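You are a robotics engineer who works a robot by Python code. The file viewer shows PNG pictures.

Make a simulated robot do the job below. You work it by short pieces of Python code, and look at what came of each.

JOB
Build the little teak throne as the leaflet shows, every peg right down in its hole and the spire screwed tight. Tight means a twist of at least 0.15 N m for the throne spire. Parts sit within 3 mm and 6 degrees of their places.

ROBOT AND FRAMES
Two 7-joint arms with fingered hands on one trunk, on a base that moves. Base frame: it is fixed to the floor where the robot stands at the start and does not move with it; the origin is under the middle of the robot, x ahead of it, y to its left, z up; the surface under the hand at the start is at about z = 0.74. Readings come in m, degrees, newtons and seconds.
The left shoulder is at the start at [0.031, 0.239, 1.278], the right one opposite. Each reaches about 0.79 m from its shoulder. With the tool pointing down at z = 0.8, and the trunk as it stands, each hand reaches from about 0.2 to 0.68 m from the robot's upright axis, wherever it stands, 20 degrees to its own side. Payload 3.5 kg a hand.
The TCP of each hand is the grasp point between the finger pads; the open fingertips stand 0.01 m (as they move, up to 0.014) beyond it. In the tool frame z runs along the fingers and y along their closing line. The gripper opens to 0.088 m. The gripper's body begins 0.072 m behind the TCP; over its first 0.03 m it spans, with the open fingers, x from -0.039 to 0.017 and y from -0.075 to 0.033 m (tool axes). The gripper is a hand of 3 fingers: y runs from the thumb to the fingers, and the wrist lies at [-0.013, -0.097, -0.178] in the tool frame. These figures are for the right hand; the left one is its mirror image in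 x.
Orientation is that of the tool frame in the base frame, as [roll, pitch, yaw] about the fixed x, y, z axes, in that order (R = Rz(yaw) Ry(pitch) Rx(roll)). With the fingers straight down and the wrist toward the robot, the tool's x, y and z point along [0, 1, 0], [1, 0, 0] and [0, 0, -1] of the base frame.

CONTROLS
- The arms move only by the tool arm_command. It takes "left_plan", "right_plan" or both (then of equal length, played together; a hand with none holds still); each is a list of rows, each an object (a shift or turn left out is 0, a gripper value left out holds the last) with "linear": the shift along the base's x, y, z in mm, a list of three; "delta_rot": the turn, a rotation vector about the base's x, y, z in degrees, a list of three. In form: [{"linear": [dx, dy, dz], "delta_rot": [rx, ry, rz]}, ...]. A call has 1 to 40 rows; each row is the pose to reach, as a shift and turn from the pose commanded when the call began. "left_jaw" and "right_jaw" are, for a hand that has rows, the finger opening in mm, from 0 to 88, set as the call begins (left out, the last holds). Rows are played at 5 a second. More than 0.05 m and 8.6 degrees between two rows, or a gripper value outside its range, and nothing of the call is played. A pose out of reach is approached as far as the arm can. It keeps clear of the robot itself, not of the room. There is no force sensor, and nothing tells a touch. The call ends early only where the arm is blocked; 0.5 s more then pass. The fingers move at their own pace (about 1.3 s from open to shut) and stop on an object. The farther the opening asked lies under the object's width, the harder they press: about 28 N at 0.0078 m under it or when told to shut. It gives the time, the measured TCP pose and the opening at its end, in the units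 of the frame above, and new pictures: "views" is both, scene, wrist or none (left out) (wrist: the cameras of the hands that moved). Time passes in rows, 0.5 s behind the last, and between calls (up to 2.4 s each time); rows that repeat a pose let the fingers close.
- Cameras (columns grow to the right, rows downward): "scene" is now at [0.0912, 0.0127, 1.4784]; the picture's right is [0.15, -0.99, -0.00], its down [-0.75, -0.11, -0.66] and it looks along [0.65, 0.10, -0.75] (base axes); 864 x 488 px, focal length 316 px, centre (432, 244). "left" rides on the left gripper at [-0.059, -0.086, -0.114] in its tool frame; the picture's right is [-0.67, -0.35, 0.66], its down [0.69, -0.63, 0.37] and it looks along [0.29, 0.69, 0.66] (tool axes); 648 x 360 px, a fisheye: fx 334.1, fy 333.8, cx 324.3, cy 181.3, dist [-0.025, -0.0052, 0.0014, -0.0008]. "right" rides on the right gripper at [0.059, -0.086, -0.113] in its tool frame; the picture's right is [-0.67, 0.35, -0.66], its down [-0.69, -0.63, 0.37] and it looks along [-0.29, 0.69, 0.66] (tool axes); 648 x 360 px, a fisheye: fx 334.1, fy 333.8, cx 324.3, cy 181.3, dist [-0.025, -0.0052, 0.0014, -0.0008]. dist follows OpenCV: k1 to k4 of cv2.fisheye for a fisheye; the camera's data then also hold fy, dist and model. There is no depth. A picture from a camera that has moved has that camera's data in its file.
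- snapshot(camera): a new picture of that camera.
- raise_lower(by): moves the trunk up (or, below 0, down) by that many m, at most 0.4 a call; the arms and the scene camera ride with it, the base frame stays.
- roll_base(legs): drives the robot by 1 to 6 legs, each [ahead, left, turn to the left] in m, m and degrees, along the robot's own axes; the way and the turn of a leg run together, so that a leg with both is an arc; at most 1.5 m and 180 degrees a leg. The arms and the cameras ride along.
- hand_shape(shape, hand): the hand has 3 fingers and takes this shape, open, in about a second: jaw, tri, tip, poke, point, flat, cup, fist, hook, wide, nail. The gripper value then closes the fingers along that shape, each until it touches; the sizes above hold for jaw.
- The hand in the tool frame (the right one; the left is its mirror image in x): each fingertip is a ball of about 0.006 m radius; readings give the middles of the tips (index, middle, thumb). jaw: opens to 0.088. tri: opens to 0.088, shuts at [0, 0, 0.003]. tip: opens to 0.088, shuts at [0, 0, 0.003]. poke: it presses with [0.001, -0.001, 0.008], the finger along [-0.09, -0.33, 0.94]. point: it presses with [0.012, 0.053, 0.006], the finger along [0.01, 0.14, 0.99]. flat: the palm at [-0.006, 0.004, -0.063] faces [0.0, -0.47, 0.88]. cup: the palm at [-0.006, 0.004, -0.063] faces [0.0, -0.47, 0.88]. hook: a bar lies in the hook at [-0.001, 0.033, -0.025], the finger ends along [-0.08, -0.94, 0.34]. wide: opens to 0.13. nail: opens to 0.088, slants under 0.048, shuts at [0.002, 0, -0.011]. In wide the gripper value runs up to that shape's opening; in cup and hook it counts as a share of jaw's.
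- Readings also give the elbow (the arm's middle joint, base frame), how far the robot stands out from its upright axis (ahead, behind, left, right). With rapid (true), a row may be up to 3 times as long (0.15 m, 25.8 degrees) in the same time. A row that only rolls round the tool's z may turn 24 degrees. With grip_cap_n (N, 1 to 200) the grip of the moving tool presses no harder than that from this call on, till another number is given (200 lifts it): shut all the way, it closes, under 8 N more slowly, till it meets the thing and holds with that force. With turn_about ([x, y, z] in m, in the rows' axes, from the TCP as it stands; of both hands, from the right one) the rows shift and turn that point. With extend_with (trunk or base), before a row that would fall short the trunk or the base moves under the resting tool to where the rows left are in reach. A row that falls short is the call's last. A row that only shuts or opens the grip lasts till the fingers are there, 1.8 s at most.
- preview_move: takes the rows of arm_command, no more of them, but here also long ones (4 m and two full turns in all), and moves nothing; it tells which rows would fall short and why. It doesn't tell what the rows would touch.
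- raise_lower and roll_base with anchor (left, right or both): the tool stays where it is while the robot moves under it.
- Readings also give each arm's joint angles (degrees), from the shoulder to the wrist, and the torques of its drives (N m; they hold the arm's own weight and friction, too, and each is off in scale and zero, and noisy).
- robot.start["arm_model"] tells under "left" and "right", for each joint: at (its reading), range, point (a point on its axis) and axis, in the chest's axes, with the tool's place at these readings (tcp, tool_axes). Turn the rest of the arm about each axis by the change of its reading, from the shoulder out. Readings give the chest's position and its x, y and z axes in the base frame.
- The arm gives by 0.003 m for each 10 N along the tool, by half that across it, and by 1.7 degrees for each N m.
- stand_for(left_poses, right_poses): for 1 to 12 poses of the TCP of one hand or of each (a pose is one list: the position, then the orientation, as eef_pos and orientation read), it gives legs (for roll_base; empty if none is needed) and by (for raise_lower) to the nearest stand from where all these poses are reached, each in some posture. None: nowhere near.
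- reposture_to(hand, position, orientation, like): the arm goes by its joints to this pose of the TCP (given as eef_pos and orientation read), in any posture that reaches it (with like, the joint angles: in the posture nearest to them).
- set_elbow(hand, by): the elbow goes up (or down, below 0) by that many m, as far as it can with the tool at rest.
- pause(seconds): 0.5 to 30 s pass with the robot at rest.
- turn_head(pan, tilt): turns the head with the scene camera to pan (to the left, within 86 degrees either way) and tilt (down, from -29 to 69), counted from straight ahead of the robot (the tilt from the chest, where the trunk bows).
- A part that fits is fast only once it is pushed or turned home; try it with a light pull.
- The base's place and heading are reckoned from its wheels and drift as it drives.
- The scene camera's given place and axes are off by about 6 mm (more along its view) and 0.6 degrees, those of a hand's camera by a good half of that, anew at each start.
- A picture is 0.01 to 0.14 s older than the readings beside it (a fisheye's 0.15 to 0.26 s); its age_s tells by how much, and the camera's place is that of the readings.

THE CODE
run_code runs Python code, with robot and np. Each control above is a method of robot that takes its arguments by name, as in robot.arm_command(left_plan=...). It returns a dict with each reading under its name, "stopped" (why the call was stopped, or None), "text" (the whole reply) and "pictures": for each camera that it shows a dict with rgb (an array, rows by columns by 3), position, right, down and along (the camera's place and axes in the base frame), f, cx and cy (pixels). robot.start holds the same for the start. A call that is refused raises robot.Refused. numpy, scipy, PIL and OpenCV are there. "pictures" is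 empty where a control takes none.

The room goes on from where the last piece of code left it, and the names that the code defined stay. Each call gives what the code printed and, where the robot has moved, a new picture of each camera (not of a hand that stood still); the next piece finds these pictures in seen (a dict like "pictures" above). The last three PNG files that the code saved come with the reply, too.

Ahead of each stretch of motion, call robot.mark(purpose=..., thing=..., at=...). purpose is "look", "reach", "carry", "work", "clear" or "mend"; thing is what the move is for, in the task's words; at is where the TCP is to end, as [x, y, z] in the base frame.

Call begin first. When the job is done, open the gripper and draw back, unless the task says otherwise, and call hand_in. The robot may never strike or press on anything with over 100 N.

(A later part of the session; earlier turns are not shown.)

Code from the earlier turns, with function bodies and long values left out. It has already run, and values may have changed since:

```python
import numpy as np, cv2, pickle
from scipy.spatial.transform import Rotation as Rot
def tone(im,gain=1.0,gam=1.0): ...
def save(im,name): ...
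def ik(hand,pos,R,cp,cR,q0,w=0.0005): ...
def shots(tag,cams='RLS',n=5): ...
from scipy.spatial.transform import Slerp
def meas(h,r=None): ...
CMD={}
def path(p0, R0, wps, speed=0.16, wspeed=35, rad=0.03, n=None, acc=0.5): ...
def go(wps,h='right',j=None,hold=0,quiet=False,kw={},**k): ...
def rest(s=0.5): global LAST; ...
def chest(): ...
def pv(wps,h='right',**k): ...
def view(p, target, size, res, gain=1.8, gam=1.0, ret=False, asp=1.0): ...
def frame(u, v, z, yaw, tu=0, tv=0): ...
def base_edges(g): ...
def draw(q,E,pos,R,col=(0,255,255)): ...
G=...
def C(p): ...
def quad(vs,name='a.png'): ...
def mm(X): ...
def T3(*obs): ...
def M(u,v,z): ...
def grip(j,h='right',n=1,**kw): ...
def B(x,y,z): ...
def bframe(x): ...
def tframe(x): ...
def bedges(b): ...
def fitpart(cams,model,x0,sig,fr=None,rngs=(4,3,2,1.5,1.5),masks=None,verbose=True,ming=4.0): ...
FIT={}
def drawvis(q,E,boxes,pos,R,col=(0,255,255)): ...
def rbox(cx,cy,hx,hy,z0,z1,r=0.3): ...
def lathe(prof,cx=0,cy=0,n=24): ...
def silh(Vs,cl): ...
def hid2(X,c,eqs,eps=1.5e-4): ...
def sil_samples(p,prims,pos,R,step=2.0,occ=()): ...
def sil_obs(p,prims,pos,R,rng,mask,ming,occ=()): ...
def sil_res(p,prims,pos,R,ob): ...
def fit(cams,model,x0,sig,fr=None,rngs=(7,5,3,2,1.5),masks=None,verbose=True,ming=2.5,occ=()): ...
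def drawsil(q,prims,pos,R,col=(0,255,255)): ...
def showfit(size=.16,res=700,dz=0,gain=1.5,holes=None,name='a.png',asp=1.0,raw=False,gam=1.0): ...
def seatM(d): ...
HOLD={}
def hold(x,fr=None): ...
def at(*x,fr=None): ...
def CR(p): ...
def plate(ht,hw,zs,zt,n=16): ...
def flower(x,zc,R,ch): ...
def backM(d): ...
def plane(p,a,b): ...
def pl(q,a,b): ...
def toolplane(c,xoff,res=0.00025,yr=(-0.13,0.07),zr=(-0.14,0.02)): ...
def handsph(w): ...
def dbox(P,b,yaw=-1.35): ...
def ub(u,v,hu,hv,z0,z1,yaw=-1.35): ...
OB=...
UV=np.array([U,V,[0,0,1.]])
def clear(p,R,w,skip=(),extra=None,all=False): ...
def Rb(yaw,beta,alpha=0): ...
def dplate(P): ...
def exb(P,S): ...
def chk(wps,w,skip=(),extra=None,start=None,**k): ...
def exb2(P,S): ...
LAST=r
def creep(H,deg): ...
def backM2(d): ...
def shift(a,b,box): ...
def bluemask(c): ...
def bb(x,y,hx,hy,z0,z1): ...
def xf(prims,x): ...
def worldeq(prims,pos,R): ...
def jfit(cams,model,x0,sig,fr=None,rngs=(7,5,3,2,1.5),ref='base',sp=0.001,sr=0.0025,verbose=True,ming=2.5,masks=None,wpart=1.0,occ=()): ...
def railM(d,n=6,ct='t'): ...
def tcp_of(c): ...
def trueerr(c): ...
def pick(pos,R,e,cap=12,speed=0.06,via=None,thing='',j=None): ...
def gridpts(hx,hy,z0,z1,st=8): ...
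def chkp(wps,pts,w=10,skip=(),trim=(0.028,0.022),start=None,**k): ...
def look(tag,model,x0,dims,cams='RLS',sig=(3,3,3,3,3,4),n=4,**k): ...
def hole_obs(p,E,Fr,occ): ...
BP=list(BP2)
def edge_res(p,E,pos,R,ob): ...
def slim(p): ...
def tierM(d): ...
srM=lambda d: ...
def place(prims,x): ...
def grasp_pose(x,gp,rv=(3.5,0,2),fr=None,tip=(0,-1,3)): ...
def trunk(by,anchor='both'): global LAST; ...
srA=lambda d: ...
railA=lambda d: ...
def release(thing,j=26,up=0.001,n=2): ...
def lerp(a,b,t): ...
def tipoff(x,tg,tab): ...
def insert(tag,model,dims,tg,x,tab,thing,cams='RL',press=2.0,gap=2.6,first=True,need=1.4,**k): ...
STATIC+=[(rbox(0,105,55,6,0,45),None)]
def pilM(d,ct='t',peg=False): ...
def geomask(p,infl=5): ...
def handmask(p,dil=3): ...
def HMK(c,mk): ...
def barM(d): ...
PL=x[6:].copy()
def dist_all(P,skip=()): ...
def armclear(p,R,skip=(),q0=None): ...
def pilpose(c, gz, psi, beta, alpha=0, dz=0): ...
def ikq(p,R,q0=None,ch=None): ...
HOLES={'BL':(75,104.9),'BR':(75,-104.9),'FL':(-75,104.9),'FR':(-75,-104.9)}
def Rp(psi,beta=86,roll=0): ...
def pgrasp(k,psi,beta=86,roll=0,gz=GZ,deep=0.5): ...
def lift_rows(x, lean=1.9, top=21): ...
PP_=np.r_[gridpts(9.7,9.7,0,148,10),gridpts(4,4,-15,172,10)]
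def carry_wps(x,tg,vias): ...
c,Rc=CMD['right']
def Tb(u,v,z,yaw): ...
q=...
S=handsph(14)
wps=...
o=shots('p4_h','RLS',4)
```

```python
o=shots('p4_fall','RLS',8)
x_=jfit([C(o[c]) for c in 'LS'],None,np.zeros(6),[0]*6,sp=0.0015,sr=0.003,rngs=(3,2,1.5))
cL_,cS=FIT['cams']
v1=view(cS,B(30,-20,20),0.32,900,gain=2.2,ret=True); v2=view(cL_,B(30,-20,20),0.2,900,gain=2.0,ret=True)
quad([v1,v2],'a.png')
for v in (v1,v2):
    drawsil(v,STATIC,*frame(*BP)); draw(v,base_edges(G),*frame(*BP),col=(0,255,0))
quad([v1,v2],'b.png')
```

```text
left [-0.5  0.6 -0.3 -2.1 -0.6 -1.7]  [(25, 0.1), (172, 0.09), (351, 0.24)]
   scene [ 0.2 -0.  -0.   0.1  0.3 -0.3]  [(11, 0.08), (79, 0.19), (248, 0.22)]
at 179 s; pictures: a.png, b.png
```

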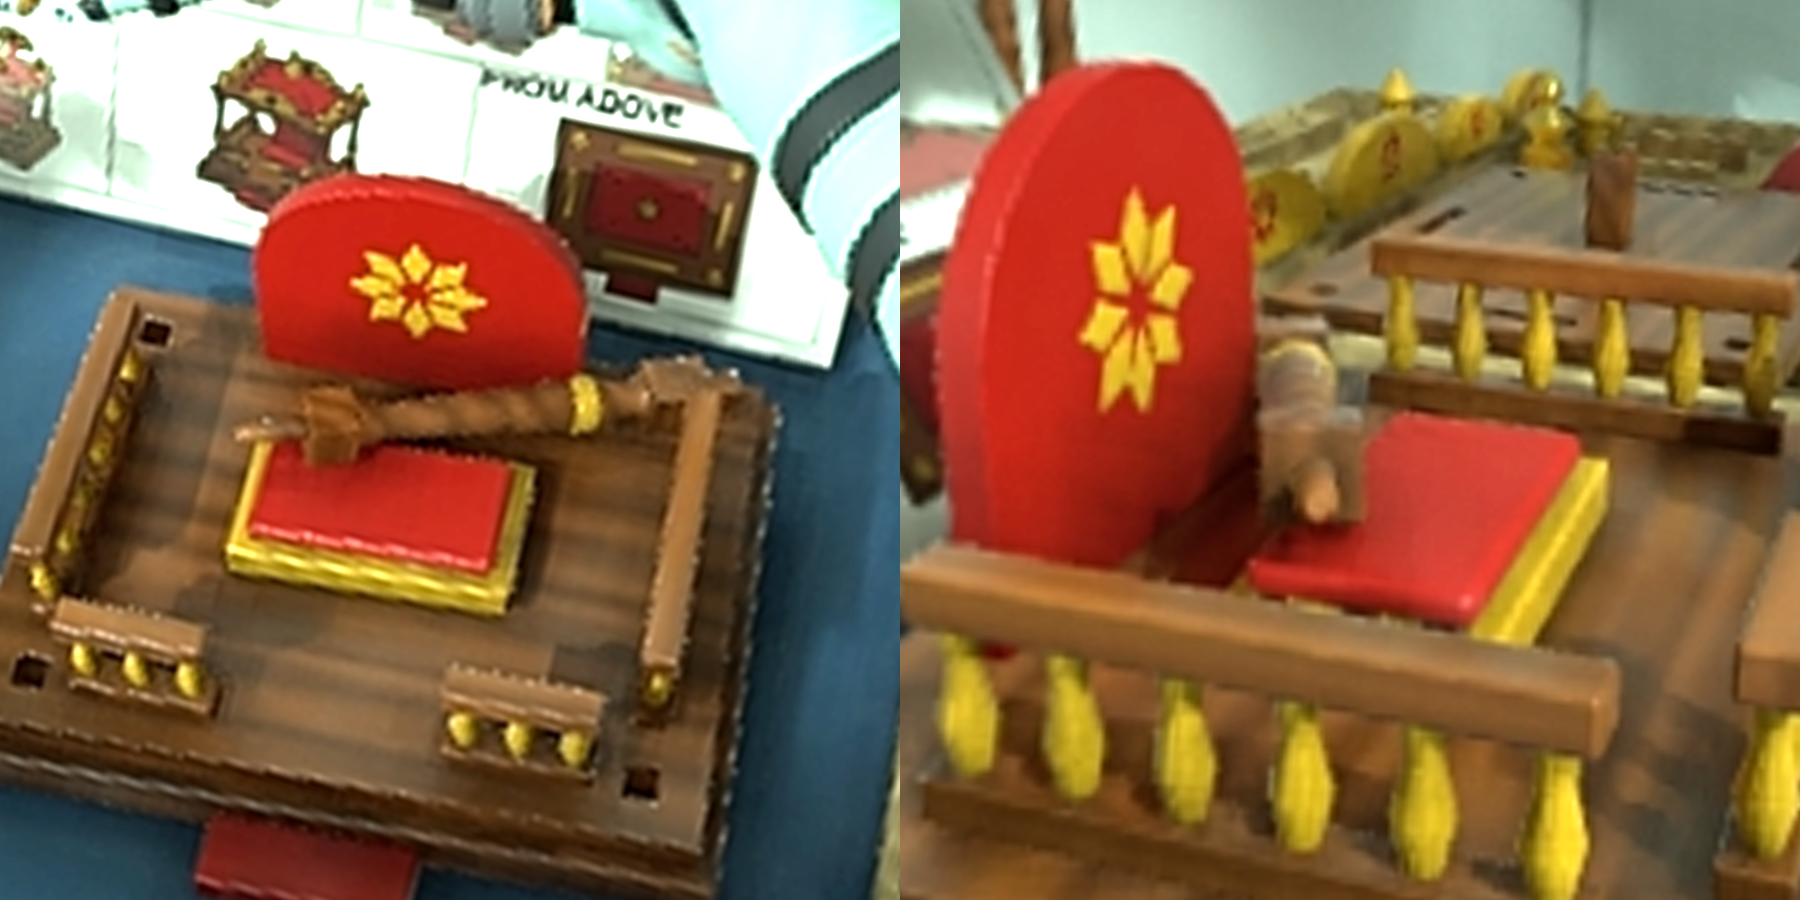

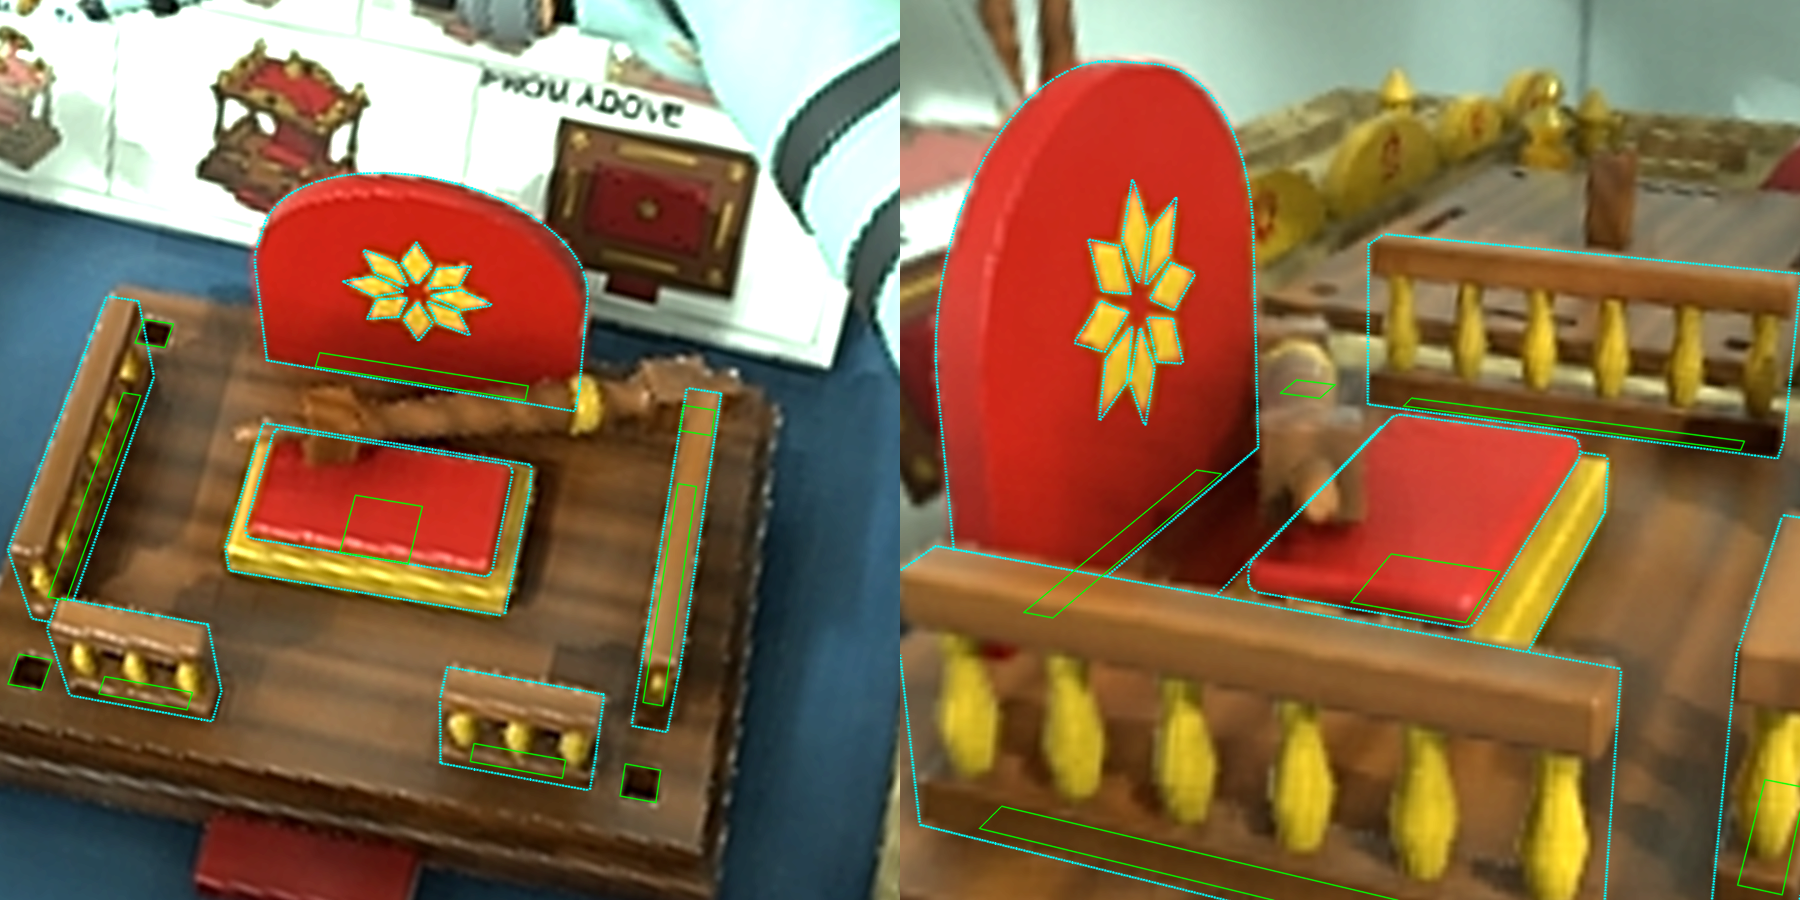

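```python
toB=lambda X: (frame(*BP)[1].T@(np.array(X)-frame(*BP)[0])*1000)
A_=T3((v1,(238,435)),(v2,(1320,500))); Bq_=T3((v1,(587,405)),(v2,(1296,375)))
print(toB(A_).round(1),toB(Bq_).round(1),np.linalg.norm(A_-Bq_))
ax=(A_-Bq_)/np.linalg.norm(A_-Bq_); foot=Bq_-ax*0.0456; print(toB(foot).round(1))
def lyframe(x):
    # x: foot in the base frame, spin about own axis, heading of axis (from +y toward -x), rise
    p,R=frame(*BP); Rr=Rot.from_euler('z',x[4],degrees=True).as_matrix()@Rot.from_euler('x',-90+x[5],degrees=True).as_matrix()@Rot.from_euler('z',x[3],degrees=True).as_matrix()
    return p+R@np.array(x[:3])/1000,R@Rr
a_=frame(*BP)[1].T@ax; x0=np.r_[toB(foot),0,np.degrees(np.arctan2(-a_[0],a_[1])),np.degrees(np.arcsin(a_[2])),PL]; print(x0[:6])
pilA=lambda d: pilM(d,'a')
xl=fit([cL_,cS],pilA,x0,[4,4,4,5,3,3]+[0]*12,fr=lyframe,rngs=(4,3,2,1.5,1.5),occ=worldeq(STATIC,*frame(*BP)))
for v,c in ((v1,cS),(v2,cL_)):
    v.update(view(c,B(45,-40,20),0.22 if v is v1 else 0.1,900,gain=2.2,ret=True)); drawsil(v,pilA(PL),*lyframe(xl))
quad([v1,v2],'a.png')
```

```text
[485.  113.2 818.4] [ 0.  -0.3  0.1  0.1]
[542.9   1.1 797.3] [ 0.  -0.5  0.2  0.2]
[ 8.8 50.1 39.8] [ 61.2 -64.6  18.7] 0.1279199990324628
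[  79.9 -105.6   11.2]
[  79.86344071 -105.55088108   11.22362116    0.           24.55112989
    9.4848918 ]
fit [79.31, -103.56, 11.2, -0.93, 24.42, 9.42, 9.72, 22.12, 42.09, 49.18, 9.65, 9.0, 5.77, 130.46, 147.75, 9.63, 3.73, 171.71] 
 sd [0.32, 0.37, 0.32, 1.22, 0.13, 0.15, 0.0, 0.0, 0.0, 0.0, 0.0, 0.0, 0.0, 0.0, 0.0, 0.0, 0.0, 0.0] [(85, 0.23), (82, 0.26)]
at 179 s; pictures: a.png
```

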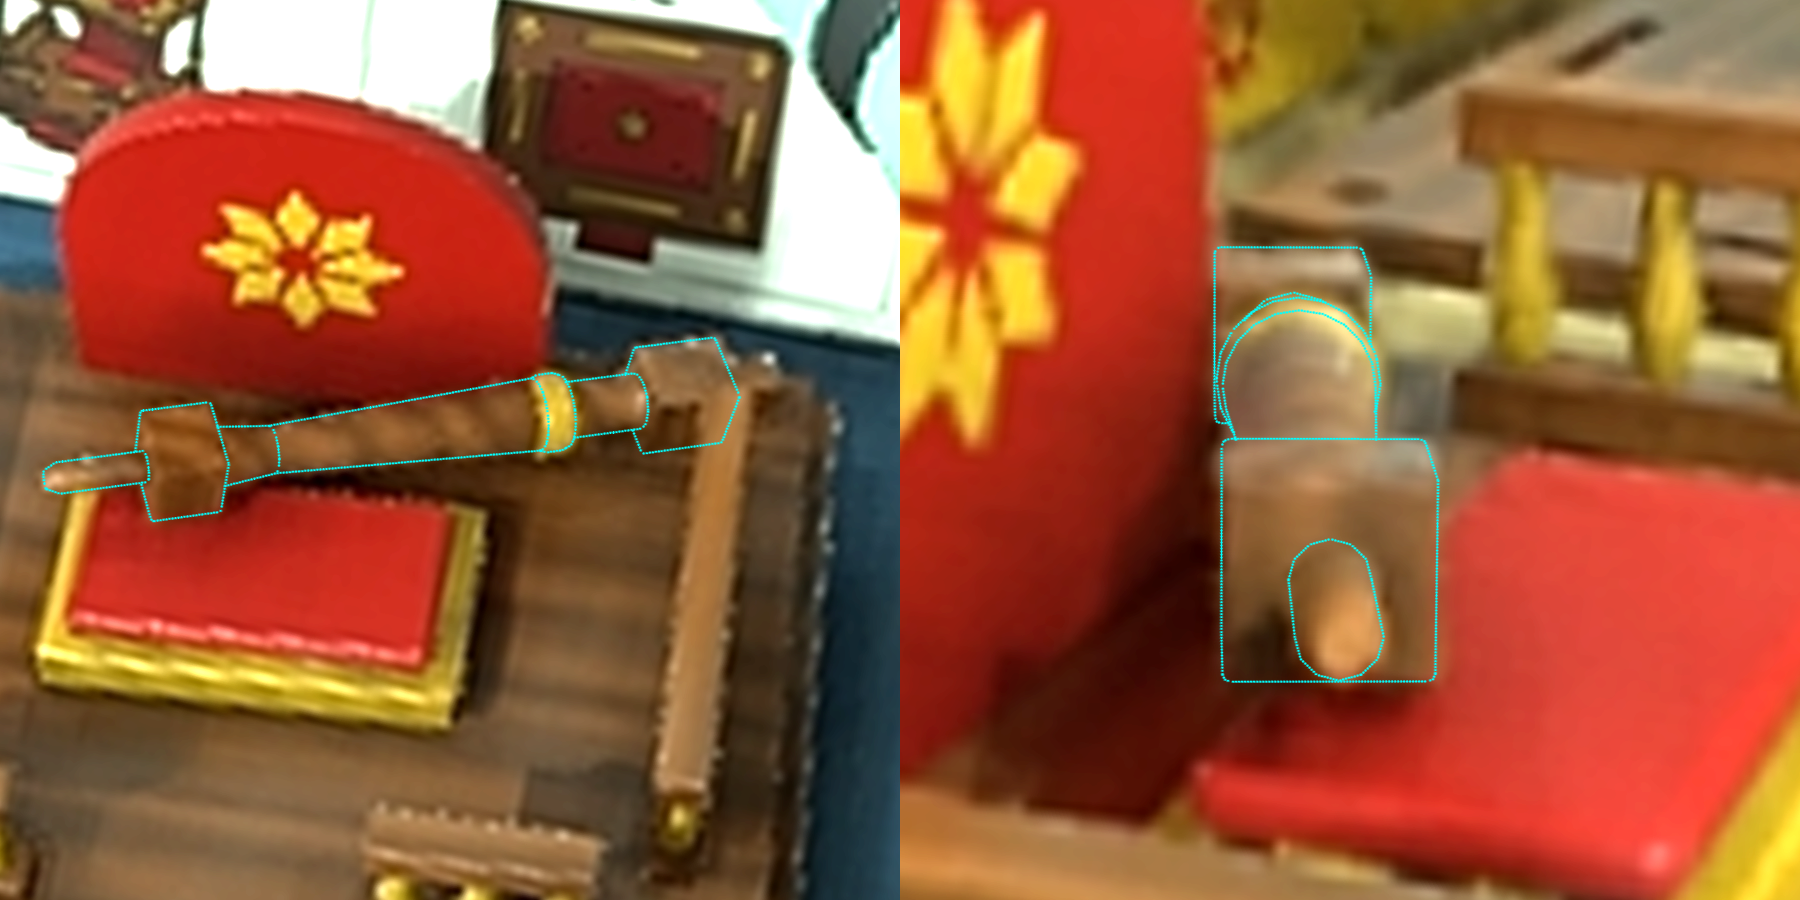

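```python
def capgrasp(F,beta,zc=139.1,depth=0.0,side=0.0,alpha=0,spin=0):
    # F: pillar frame; tool y along the pillar's x (turned by spin), tool z at beta from its downward axis
    pos,Rp_=F; Rl=Rot.from_euler('z',spin,degrees=True).as_matrix()@np.array([[0,1,0],[1,0,0],[0,0,-1.]])@Rot.from_euler('y',beta,degrees=True).as_matrix()@Rot.from_euler('x',alpha,degrees=True).as_matrix()
    Rt=Rp_@Rl; cpt=pos+Rp_@(np.array([0,0,zc])+Rot.from_euler('z',spin,degrees=True).as_matrix()@np.array([side,depth,0]))/1000
    return cpt-Rt@np.array([-1.7,0,3.2])/1000,Rt
qn=LAST['right_joint angles']
for beta in (70,60,50,40):
    p,R=capgrasp(lyframe(xl),beta)
    print(beta,mm(p),(UV@R[:,2]).round(2),clear(p,R,28,all=True)[:3],ikq(p,R,q0=qn))
    for hn in HOLES:
        p,R=capgrasp(bframe([*HOLES[hn],0,0,0,0]),beta); print('    ',hn,clear(p,R,28,all=True)[:1],ikq(p,R,q0=[20,10,0,90,70,-50,35]))
```

```text
70 [499.2  87.2 815.4] [ 0.1  -0.16 -0.98] [('seat', np.float64(3.0)), ('back', np.float64(5.2)), ('base', np.float64(25.1))] ([38, 15, -39, 95, 32, -107, 77], np.float64(0.0), 'elb', [327.0, -211.0, 930.0], 'wr', [401.0, 60.0, 991.0])
     BL [('back', np.float64(30.8))] ([25, -13, 4, 93, 39, -52, 54], np.float64(0.0), 'elb', [215.0, -140.0, 899.0], 'wr', [460.0, -7.0, 969.0])
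     BR [('back', np.float64(68.3))] ([9, 16, 10, 110, 73, -58, 54], np.float64(0.0), 'elb', [215.0, -317.0, 883.0], 'wr', [470.0, -217.0, 969.0])
     FL [('railL', np.float64(79.3))] ([-3, -21, -18, 116, 24, -51, 57], np.float64(0.0), 'elb', [75.0, -160.0, 892.0], 'wr', [310.0, -14.0, 969.0])
     FR [('railR', np.float64(79.3))] ([-17, 5, 3, 135, 66, -58, 53], np.float64(0.0), 'elb', [64.0, -322.0, 885.0], 'wr', [320.0, -224.0, 969.0])
60 [499.   87.6 815. ] [ 0.17 -0.31 -0.94] [('seat', np.float64(2.1)), ('back', np.float64(7.5)), ('base', np.float64(24.0))] ([43, 14, -46, 91, 32, -115, 81], np.float64(0.0), 'elb', [337.0, -192.0, 942.0], 'wr', [387.0, 87.0, 984.0])
     BL [('back', np.float64(46.3))] ([28, -13, 3, 95, 30, -62, 61], np.float64(0.0), 'elb', [225.0, -133.0, 905.0], 'wr', [460.0, 4.0, 999.0])
     BR [('back', np.float64(69.5))] ([11, 16, 9, 113, 64, -68, 62], np.float64(0.0), 'elb', [228.0, -311.0, 885.0], 'wr', [470.0, -205.0, 999.0])
     FL [('railL', np.float64(79.8))] ([0, -21, -20, 118, 15, -64, 66], np.float64(0.0), 'elb', [89.0, -153.0, 892.0], 'wr', [310.0, -3.0, 999.0])
     FR [('railR', np.float64(79.8))] ([-14, 3, 3, 140, 57, -72, 61], np.float64(0.0), 'elb', [76.0, -307.0, 879.0], 'wr', [320.0, -212.0, 999.0])
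50 [498.8  87.9 814.4] [ 0.24 -0.45 -0.86] [('seat', np.float64(1.3)), ('back', np.float64(9.8)), ('base', np.float64(23.0))] ([46, 11, -51, 85, 32, -122, 84], np.float64(0.0), 'elb', [342.0, -171.0, 951.0], 'wr', [374.0, 114.0, 972.0])
     BL [('back', np.float64(61.0))] ([32, -12, 0, 95, 24, -72, 68], np.float64(0.0), 'elb', [240.0, -127.0, 912.0], 'wr', [459.0, 21.0, 1026.0])
     BR [('back', np.float64(70.7))] ([14, 16, 8, 116, 59, -80, 69], np.float64(0.0), 'elb', [244.0, -303.0, 889.0], 'wr', [469.0, -189.0, 1026.0])
     FL [('railL', np.float64(80.5))] ([5, -21, -22, 119, 10, -77, 73], np.float64(0.0), 'elb', [108.0, -142.0, 893.0], 'wr', [309.0, 14.0, 1026.0])
     FR [('railR', np.float64(80.5))] ([-9, 6, 0, 142, 51, -83, 70], np.float64(4.0), 'elb', [104.0, -310.0, 875.0], 'wr', [323.0, -196.0, 1022.0])
40 [498.7  88.2 813.9] [ 0.31 -0.57 -0.76] [('seat', np.float64(0.7)), ('back', np.float64(12.0)), ('base', np.float64(22.1))] ([50, 8, -56, 78, 33, -128, 87], np.float64(0.0), 'elb', [341.0, -149.0, 960.0], 'wr', [362.0, 138.0, 956.0])
     BL [('back', np.float64(64.6))] ([36, -11, -2, 94, 21, -83, 73], np.float64(0.0), 'elb', [256.0, -119.0, 922.0], 'wr', [458.0, 42.0, 1049.0])
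     BR [('back', np.float64(71.5))] ([18, 16, 6, 117, 55, -92, 73], np.float64(0.0), 'elb', [260.0, -288.0, 892.0], 'wr', [468.0, -168.0, 1049.0])
     FL [('railL', np.float64(81.4))] ([11, -21, -24, 117, 7, -90, 78], np.float64(0.0), 'elb', [129.0, -130.0, 896.0], 'wr', [308.0, 35.0, 1049.0])
     FR [('railR', np.float64(81.4))] ([-3, 0, 0, 142, 48, -100, 71], np.float64(12.4), 'elb', [122.0, -267.0, 869.0], 'wr', [332.0, -174.0, 1042.0])
at 179 s; pictures: none, as the robot has not moved
```

```python
pg,Rg=capgrasp(lyframe(xl),55)
pre=pg-Rg[:,2]*0.03
c,Rc=CMD['right']
Rm=Slerp([0,1],Rot.from_matrix([Rc,Rg]))
wps=[(M(505,135,925),Rm(0.55).as_matrix()),(pg-Rg[:,2]*0.07,Rg),(pre,Rg)]
chk(wps,30); ok=pv(wps,speed=0.12,wspeed=38)
q=np.array(LAST['right_joint angles'])
for p,R in path(c,Rc,wps,n=6):
    q,ep,er,pts=ik('right',p,R,*chest(),q,w=0.001); print(mm(p),np.round(q).astype(int),round(ep*1000,1),mm(pts[3]).round(),armclear(p,R,q0=q)[3:])
if ok:
    robot.mark(purpose="mend",thing="fallen pillar",at=pg.tolist())
    go(wps,j=30,speed=0.12,wspeed=38)
    rest(); o=shots('p4_pre2','RLS',4)
    x=jfit([C(o[c]) for c in 'RLS'],pilA,xl,[1,1,1,2,.5,.5]+[0]*12,fr=lyframe,sp=0.0015,sr=0.003,rngs=(5,3,2,1.5),ming=4); e=trueerr(FIT['cams'][0])
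    showfit(size=.22,res=600,dz=10,gain=1.8,asp=1.0,raw=True)
```

```text
min clear 15.2 back at [492.6  99.1 841.8]
18 every row is in reach
[544.5 162.9 951.5] [ 47  20 -16  63 119 -66  24] 0.0 [ 376. -214.  972.] (80, 'back')
[526.2 150.  939.3] [ 45  26 -23  83  90 -66  48] 0.0 [ 382. -247.  977.] (131, 'back')
[506.2 135.7 924.9] [ 49  28 -32  97  68 -86  73] 0.0 [ 394. -242.  991.] (166, 'stud')
[494.2 124.2 900.4] [  54   22  -43   99   58 -112   88] 0.0 [ 393. -201.  996.] (160, 'railR')
[486.7 111.8 872. ] [  54   13  -52   91   50 -133   95] 0.0 [ 370. -158.  984.] (132, 'railFR')
[492.6  99.1 841.8] [  53   16  -56   90   46 -126   94] 0.0 [ 372. -174.  980.] (119, 'railFR')
right at [493.9  99.4 841.1] err uvz [ 1.3  0.3 -0.7] rot [-0.2  0.2 -0.2] w 0.0294 q [63, 22, -68, 91, 59, -124, 106] elb [ 0.405 -0.175  1.026]
fit [78.64, -103.18, 11.31, -1.19, 24.35, 9.48, 9.72, 22.12, 42.09, 49.18, 9.65, 9.0, 5.77, 130.46, 147.75, 9.63, 3.73, 171.71] 
 sd [0.26, 0.22, 0.25, 0.75, 0.1, 0.09, 0.0, 0.0, 0.0, 0.0, 0.0, 0.0, 0.0, 0.0, 0.0, 0.0, 0.0, 0.0]
   right [-0.5 -0.7  0.6 -0.7 -4.1  2.1] (138, 0.43) [(41, 0.15), (161, 0.09), (455, 0.19)]
   left [-0.2  0.7 -0.3 -1.6 -1.3 -2.1] (65, 0.29) [(25, 0.16), (177, 0.1), (212, 0.25)]
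   scene [ 0.2 -0.  -0.1 -0.1  0.3 -0.2]  [(8, 0.1), (51, 0.25), (70, 0.14)]
true tcp - cmd [ 1.5 -0.  -0. ] [ 0.04  0.42 -0.16]
at 184 s; pictures: scene, right, a.png
```

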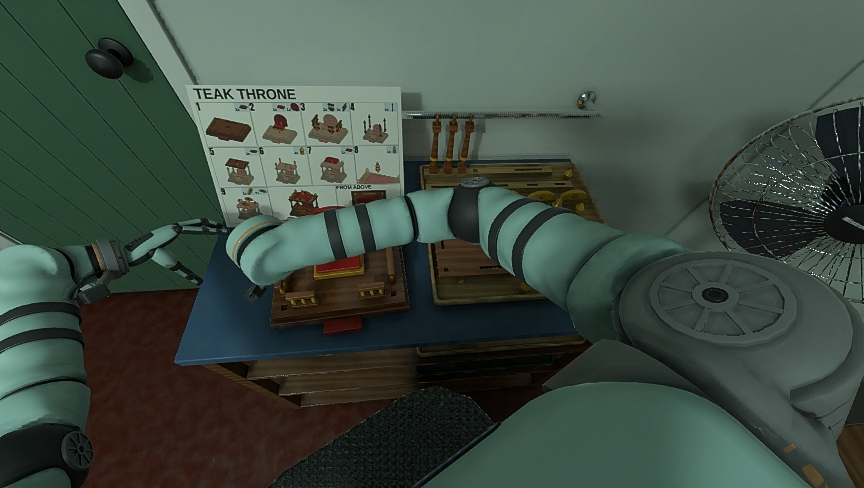

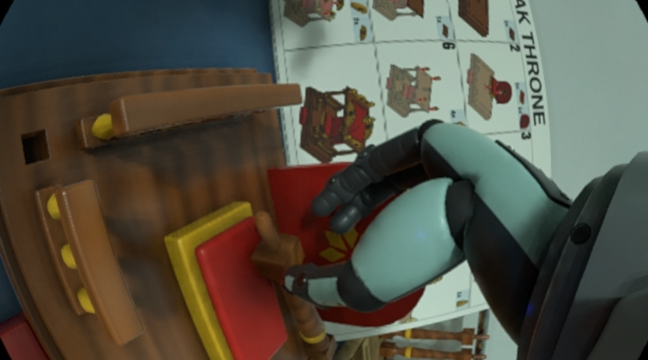

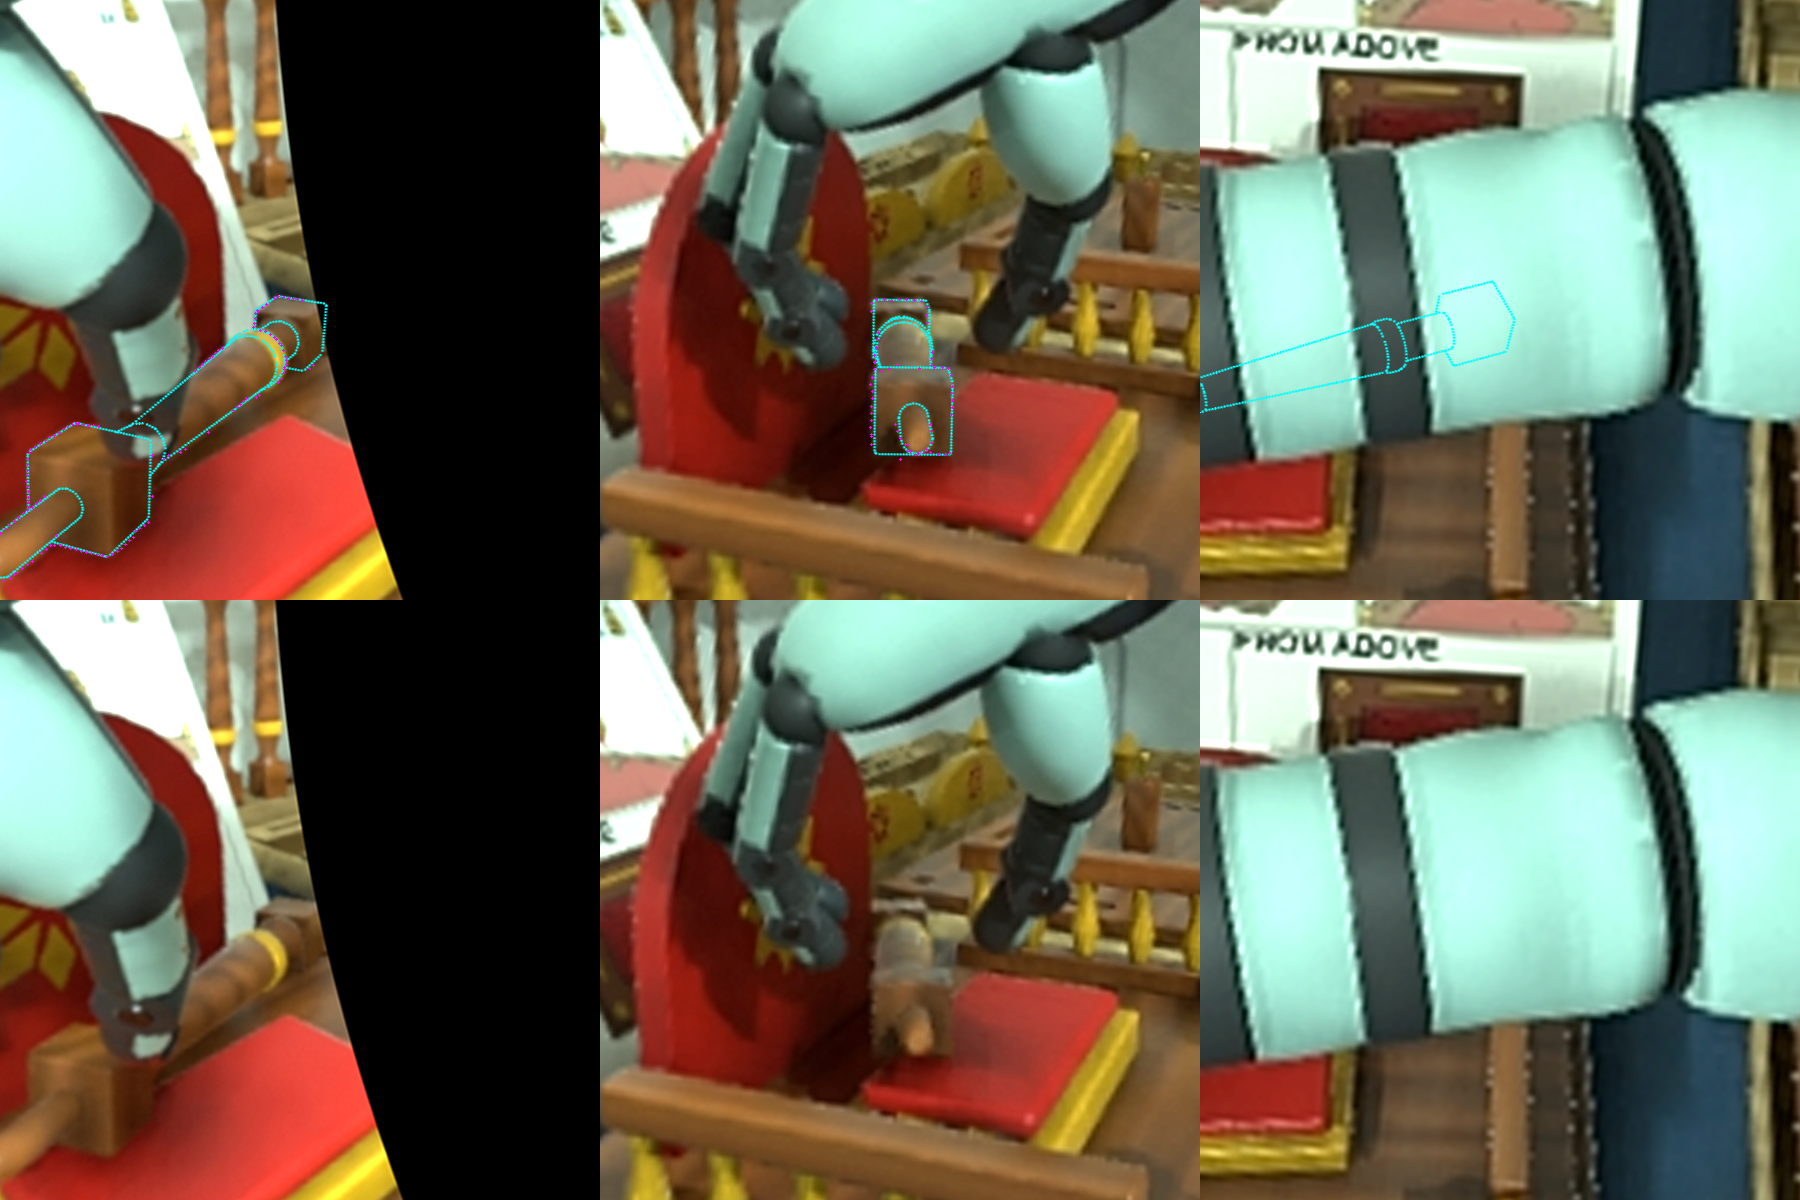

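```python
xl=x.copy()
pg,Rg=capgrasp(lyframe(xl),55,depth=-0.5)
print(mm(pg),mm(capgrasp(lyframe(xl),55)[0]))
robot.mark(purpose="mend",thing="fallen pillar",at=pg.tolist())
go([(pg-e,Rg)],speed=0.06)
grip(0,grip_cap_n=12); print(LAST['right_fingertips'])
rest(); o=shots('p4_g2','RL',4)
x=jfit([C(o[c]) for c in 'RL'],pilA,xl,[2,2,1,3,1.5,1]+[0]*12,fr=lyframe,sp=0.0015,sr=0.003,rngs=(5,3,2,1.5),ming=4); e=trueerr(FIT['cams'][0])
def tipsin(x,fr,cam=None):
    p_,R_=tcp_of(cam) if cam else meas('right'); pos,Rq=fr(x)
    print('tips in part frame',[(Rq.T@(p_+R_@np.array(t)-pos)*1000).round(1).tolist() for t in LAST['right_fingertips']])
tipsin(x,lyframe,FIT['cams'][0]); hold(x,lyframe)
pos,R=lyframe(x)
quad([drawsil(view(c,pos+R[:,2]*0.135,0.09,800,gain=2.0,ret=True),pilA(PL),pos,R) for c in FIT['cams']],'a.png')
```

```text
[498.4  88.1 815.5] [498.3  88.2 815. ]
right at [498.1  87.6 817. ] err uvz [ 1.2 -0.5  1.5] rot [-0.3 -0.1 -0.1] w 0.0294 q [61, 23, -70, 90, 55, -119, 104] elb [ 0.402 -0.183  1.018]
right at [498.   87.9 817.1] err uvz [ 1.1 -0.2  1.6] rot [-0.3 -0.1 -0.1] w 0.0164 q [61, 23, -70, 90, 55, -119, 104] elb [ 0.404 -0.184  1.021]
[[0.0051, 0.0132, 0.0048], [-0.0082, 0.015, 0.0026], [0.0003, -0.0142, 0.0015]]
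fit [78.42, -103.01, 11.34, -0.54, 24.57, 9.57, 9.72, 22.12, 42.09, 49.18, 9.65, 9.0, 5.77, 130.46, 147.75, 9.63, 3.73, 171.71] 
 sd [0.29, 0.25, 0.24, 0.94, 0.13, 0.09, 0.0, 0.0, 0.0, 0.0, 0.0, 0.0, 0.0, 0.0, 0.0, 0.0, 0.0, 0.0]
   right [ 0.1 -0.2  0.8 -1.  -1.9  0.4] (108, 0.4) [(50, 0.14), (75, 0.24), (421, 0.2)]
   left [-0.2  0.4 -0.5 -2.4 -1.6 -1.5] (52, 0.19) [(25, 0.16), (167, 0.1), (159, 0.22)]
true tcp - cmd [ 1.2 -0.5  0.1] [-0.29  0.12 -0.1 ]
tips in part frame [[13.1, 2.9, 144.2], [14.2, -5.7, 131.8], [-13.6, -1.3, 140.7]]
part in tool [-115.8    1.2   83.6] [  0.1 -54.9  -0.7]
at 187 s; pictures: scene, right, a.png
```

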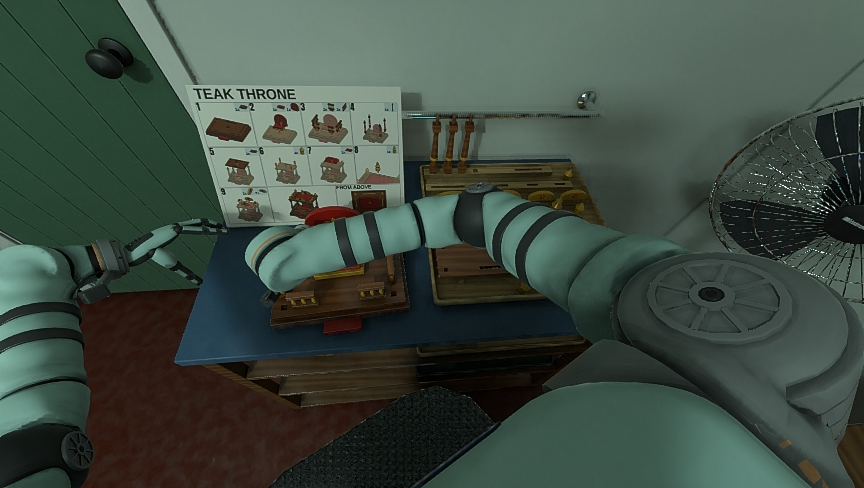

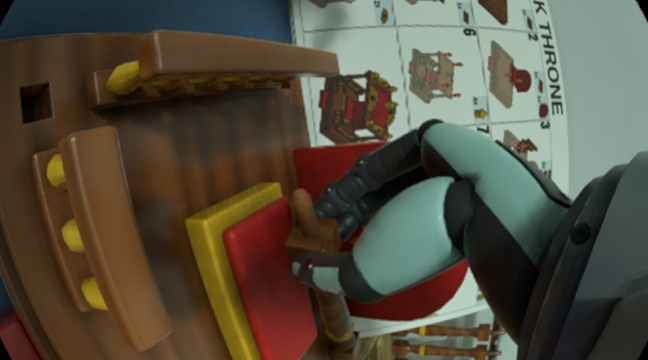

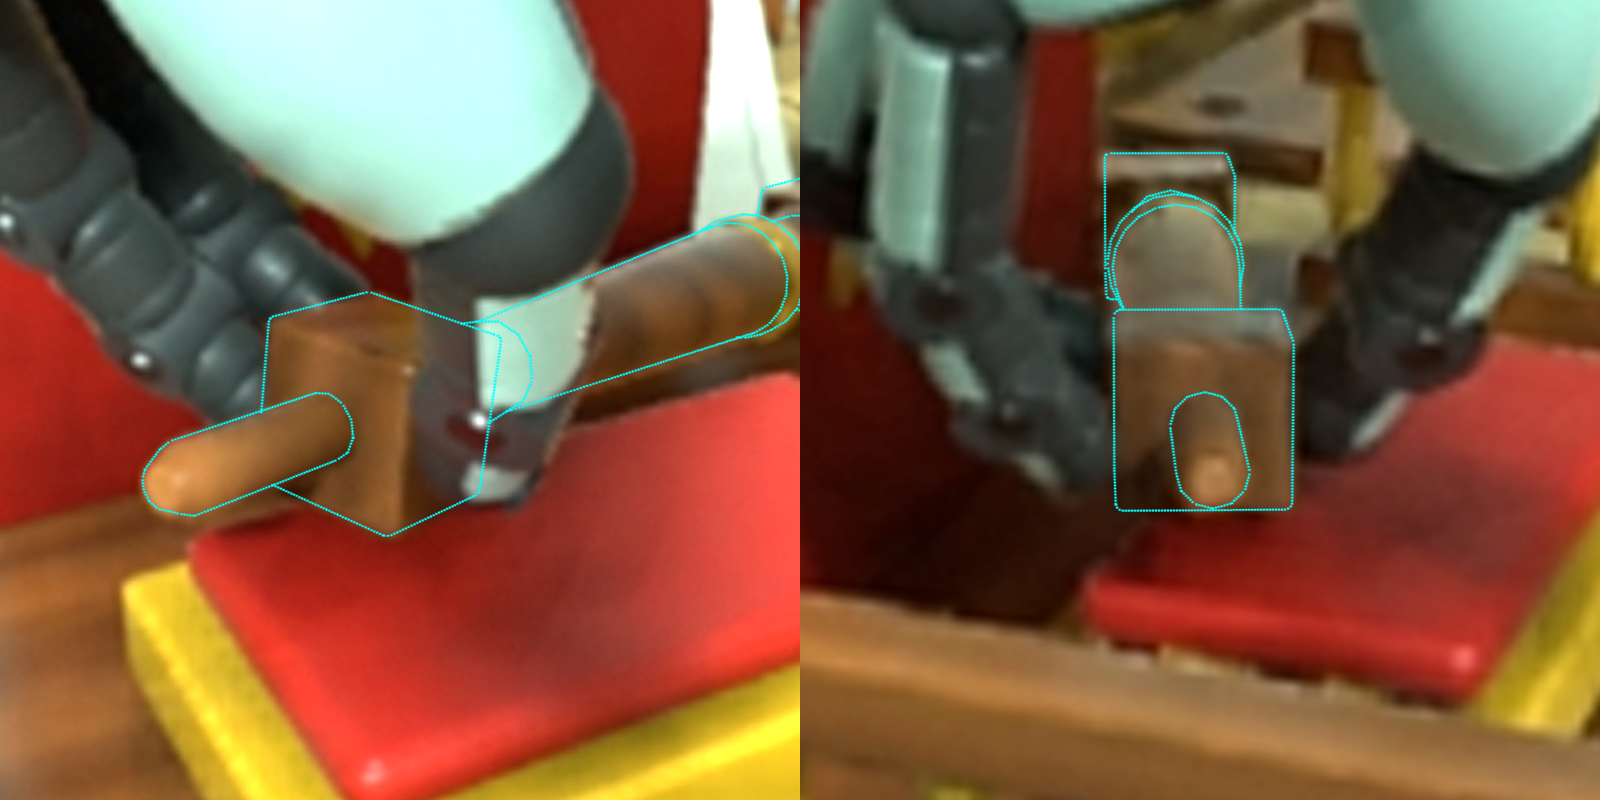

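```python
def ly(*a): return at(*a,fr=lyframe)
ks=[(77.2,-103.5,15,0,25.5,11),(75.5,-104.5,24,0,27,17),(75,-105,30,0,28,30),(75,-105,32,0,27,45),(75,-105,33,0,22,60),(75,-105,33,0,11,76),(75,-104.9,32,0,0,90)]
wps=[ly(*k) for k in ks]+[at(75,-104.9,25,0)]
cyl=np.array([[r*np.cos(a),r*np.sin(a),z] for z,r in [(z,9.7 if z<50 else 9-(z-49)*0.048) for z in np.arange(24,130,4)]+[(-14,5.5),(-7,5.5)] for a in np.arange(8)*np.pi/4])
PP_=np.r_[gridpts(9.7,9.7,0,22,7),cyl,gridpts(9.7,9.7,130,148,9),gridpts(3,3,150,172,7)]
def chk2(ps,pts,w,skip=()):
    for p,R in ps:
        P=((p+R@HOLD['p'])*1000+pts@(R@HOLD['R']).T)@UV.T; D={k:d.min() for k,d in dist_all(P,skip).items()}; k=sorted(D,key=D.get)
        print(mm(p),[(a,float(b)) for a,b in clear(p,R,w,skip,all=True)[:1]],[(a,round(float(D[a]),1)) for a in k[:2]])
ps=path(*CMD['right'],wps,speed=0.1,wspeed=36,rad=0.008); chk2(ps,PP_,17); pv(wps,speed=0.1,wspeed=36,rad=0.008)
```

```text
[494.9  86.5 821. ] [('seat', 6.9)] [('seat', 1.8), ('back', 2.0)]
[492.2  82.2 836.9] [('back', 17.8)] [('back', 4.4), ('railR', 7.1)]
[492.2  76.1 855.9] [('back', 17.7)] [('railR', 6.0), ('back', 6.2)]
[494.5  69.1 874.7] [('back', 19.8)] [('railR', 5.5), ('back', 6.7)]
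[499.4  60.8 891.1] [('back', 22.1)] [('railR', 5.7), ('back', 7.3)]
[505.8  51.7 906.2] [('back', 27.6)] [('railR', 5.5), ('back', 8.6)]
[513.8  41.7 918.8] [('back', 33.5)] [('railR', 5.7), ('back', 10.6)]
[523.1  31.2 929.5] [('back', 42.2)] [('railR', 6.4), ('back', 13.1)]
[531.8  20.1 938.2] [('back', 52.4)] [('railR', 6.6), ('base', 15.8)]
[539.8   8.4 943.6] [('back', 61.4)] [('railR', 7.0), ('base', 15.1)]
[547.8  -3.4 949. ] [('back', 71.0)] [('railR', 8.3), ('base', 15.9)]
[552.5 -16.4 951.4] [('back', 79.3)] [('railR', 8.7), ('base', 15.5)]
[555.7 -30.1 952.5] [('back', 87.3)] [('railR', 9.5), ('base', 15.4)]
[557.9 -39.6 951. ] [('back', 91.4)] [('railR', 10.2), ('base', 14.0)]
[558.1 -40.3 946.4] [('back', 88.2)] [('base', 9.4), ('railR', 10.4)]
15 every row is in reach
at 187 s; pictures: scene
```

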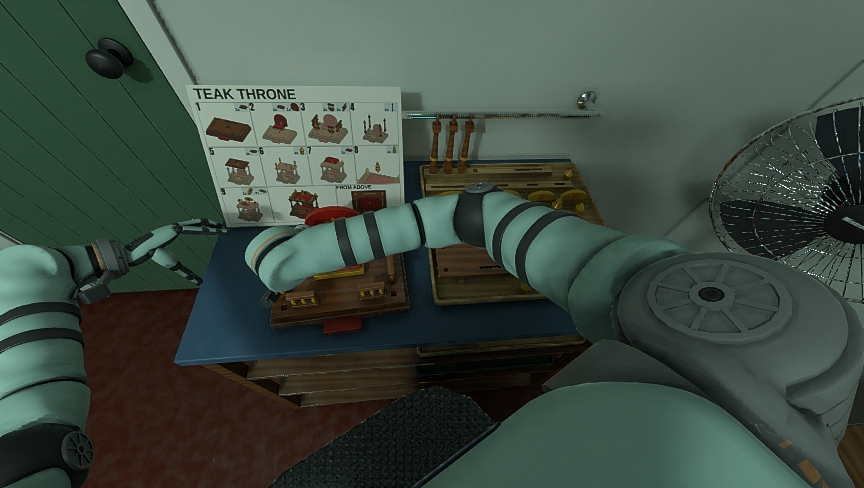

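```python
ks=[(77.6,-103.5,15,0,25.5,11),(76.5,-104.5,24,0,27,17),(76.5,-105,30,0,28,30),(76.5,-105,32,0,27,45),(76.5,-105,33,0,22,60),(76,-105,33,0,11,76),(75,-104.9,33,0,0,90)]
wps=[ly(*k) for k in ks]+[at(75,-104.9,24,0)]
robot.mark(purpose="mend",thing="fallen pillar",at=at(75,-104.9,0,0)[0].tolist())
go(wps,speed=0.09,wspeed=34,rad=0.008)
rest(); o=shots('p4_h2','RLS',4); print(LAST['right_fingertips'])
save(np.hstack([tone(o['L']['rgb'],1.4),tone(o['R']['rgb'],1.4)]),'b.png')
x=jfit([C(o[c]) for c in 'RLS'],pilM,np.r_[75,-104.9,24,0,0,0,PL],[6,6,3,5,4,4]+[0]*12,sp=0.0015,sr=0.003,rngs=(12,8,5,3,2,1.5))
showfit(size=.2,res=600,dz=60,gain=1.7,holes=(base_edges(G),*frame(*BP)),asp=1.4)
```

```text
right at [559. -40. 946.] err uvz [0.9 0.3 0.6] rot [-0.1  0.2  0. ] w 0.0154 q [19, 58, -21, 119, 49, -46, 104] elb [ 0.325 -0.443  1.014]
[[0.0049, 0.0129, 0.0027], [-0.0102, 0.0142, 0.0029], [-0.0006, -0.0151, 0.0015]]
fit [74.21, -98.39, 24.32, 2.78, 2.47, 0.37, 9.72, 22.12, 42.09, 49.18, 9.65, 9.0, 5.77, 130.46, 147.75, 9.63, 3.73, 171.71] 
 sd [0.25, 0.29, 0.36, 0.93, 0.14, 0.17, 0.0, 0.0, 0.0, 0.0, 0.0, 0.0, 0.0, 0.0, 0.0, 0.0, 0.0, 0.0]
   right [0.2 1.  1.5 2.3 1.1 1.1] (102, 0.29) [(9, 0.15), (44, 0.11), (308, 0.2)]
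   left [-0.8  0.2  0.7 -0.1  1.1 -0.5] (68, 0.21) [(28, 0.16), (178, 0.1), (363, 0.22)]
   scene [ 0.2  0.  -0.   0.   0.2 -0.1] (37, 0.19) [(11, 0.11), (79, 0.22), (270, 0.19)]
at 192 s; pictures: scene, right, b.png, a.png
```

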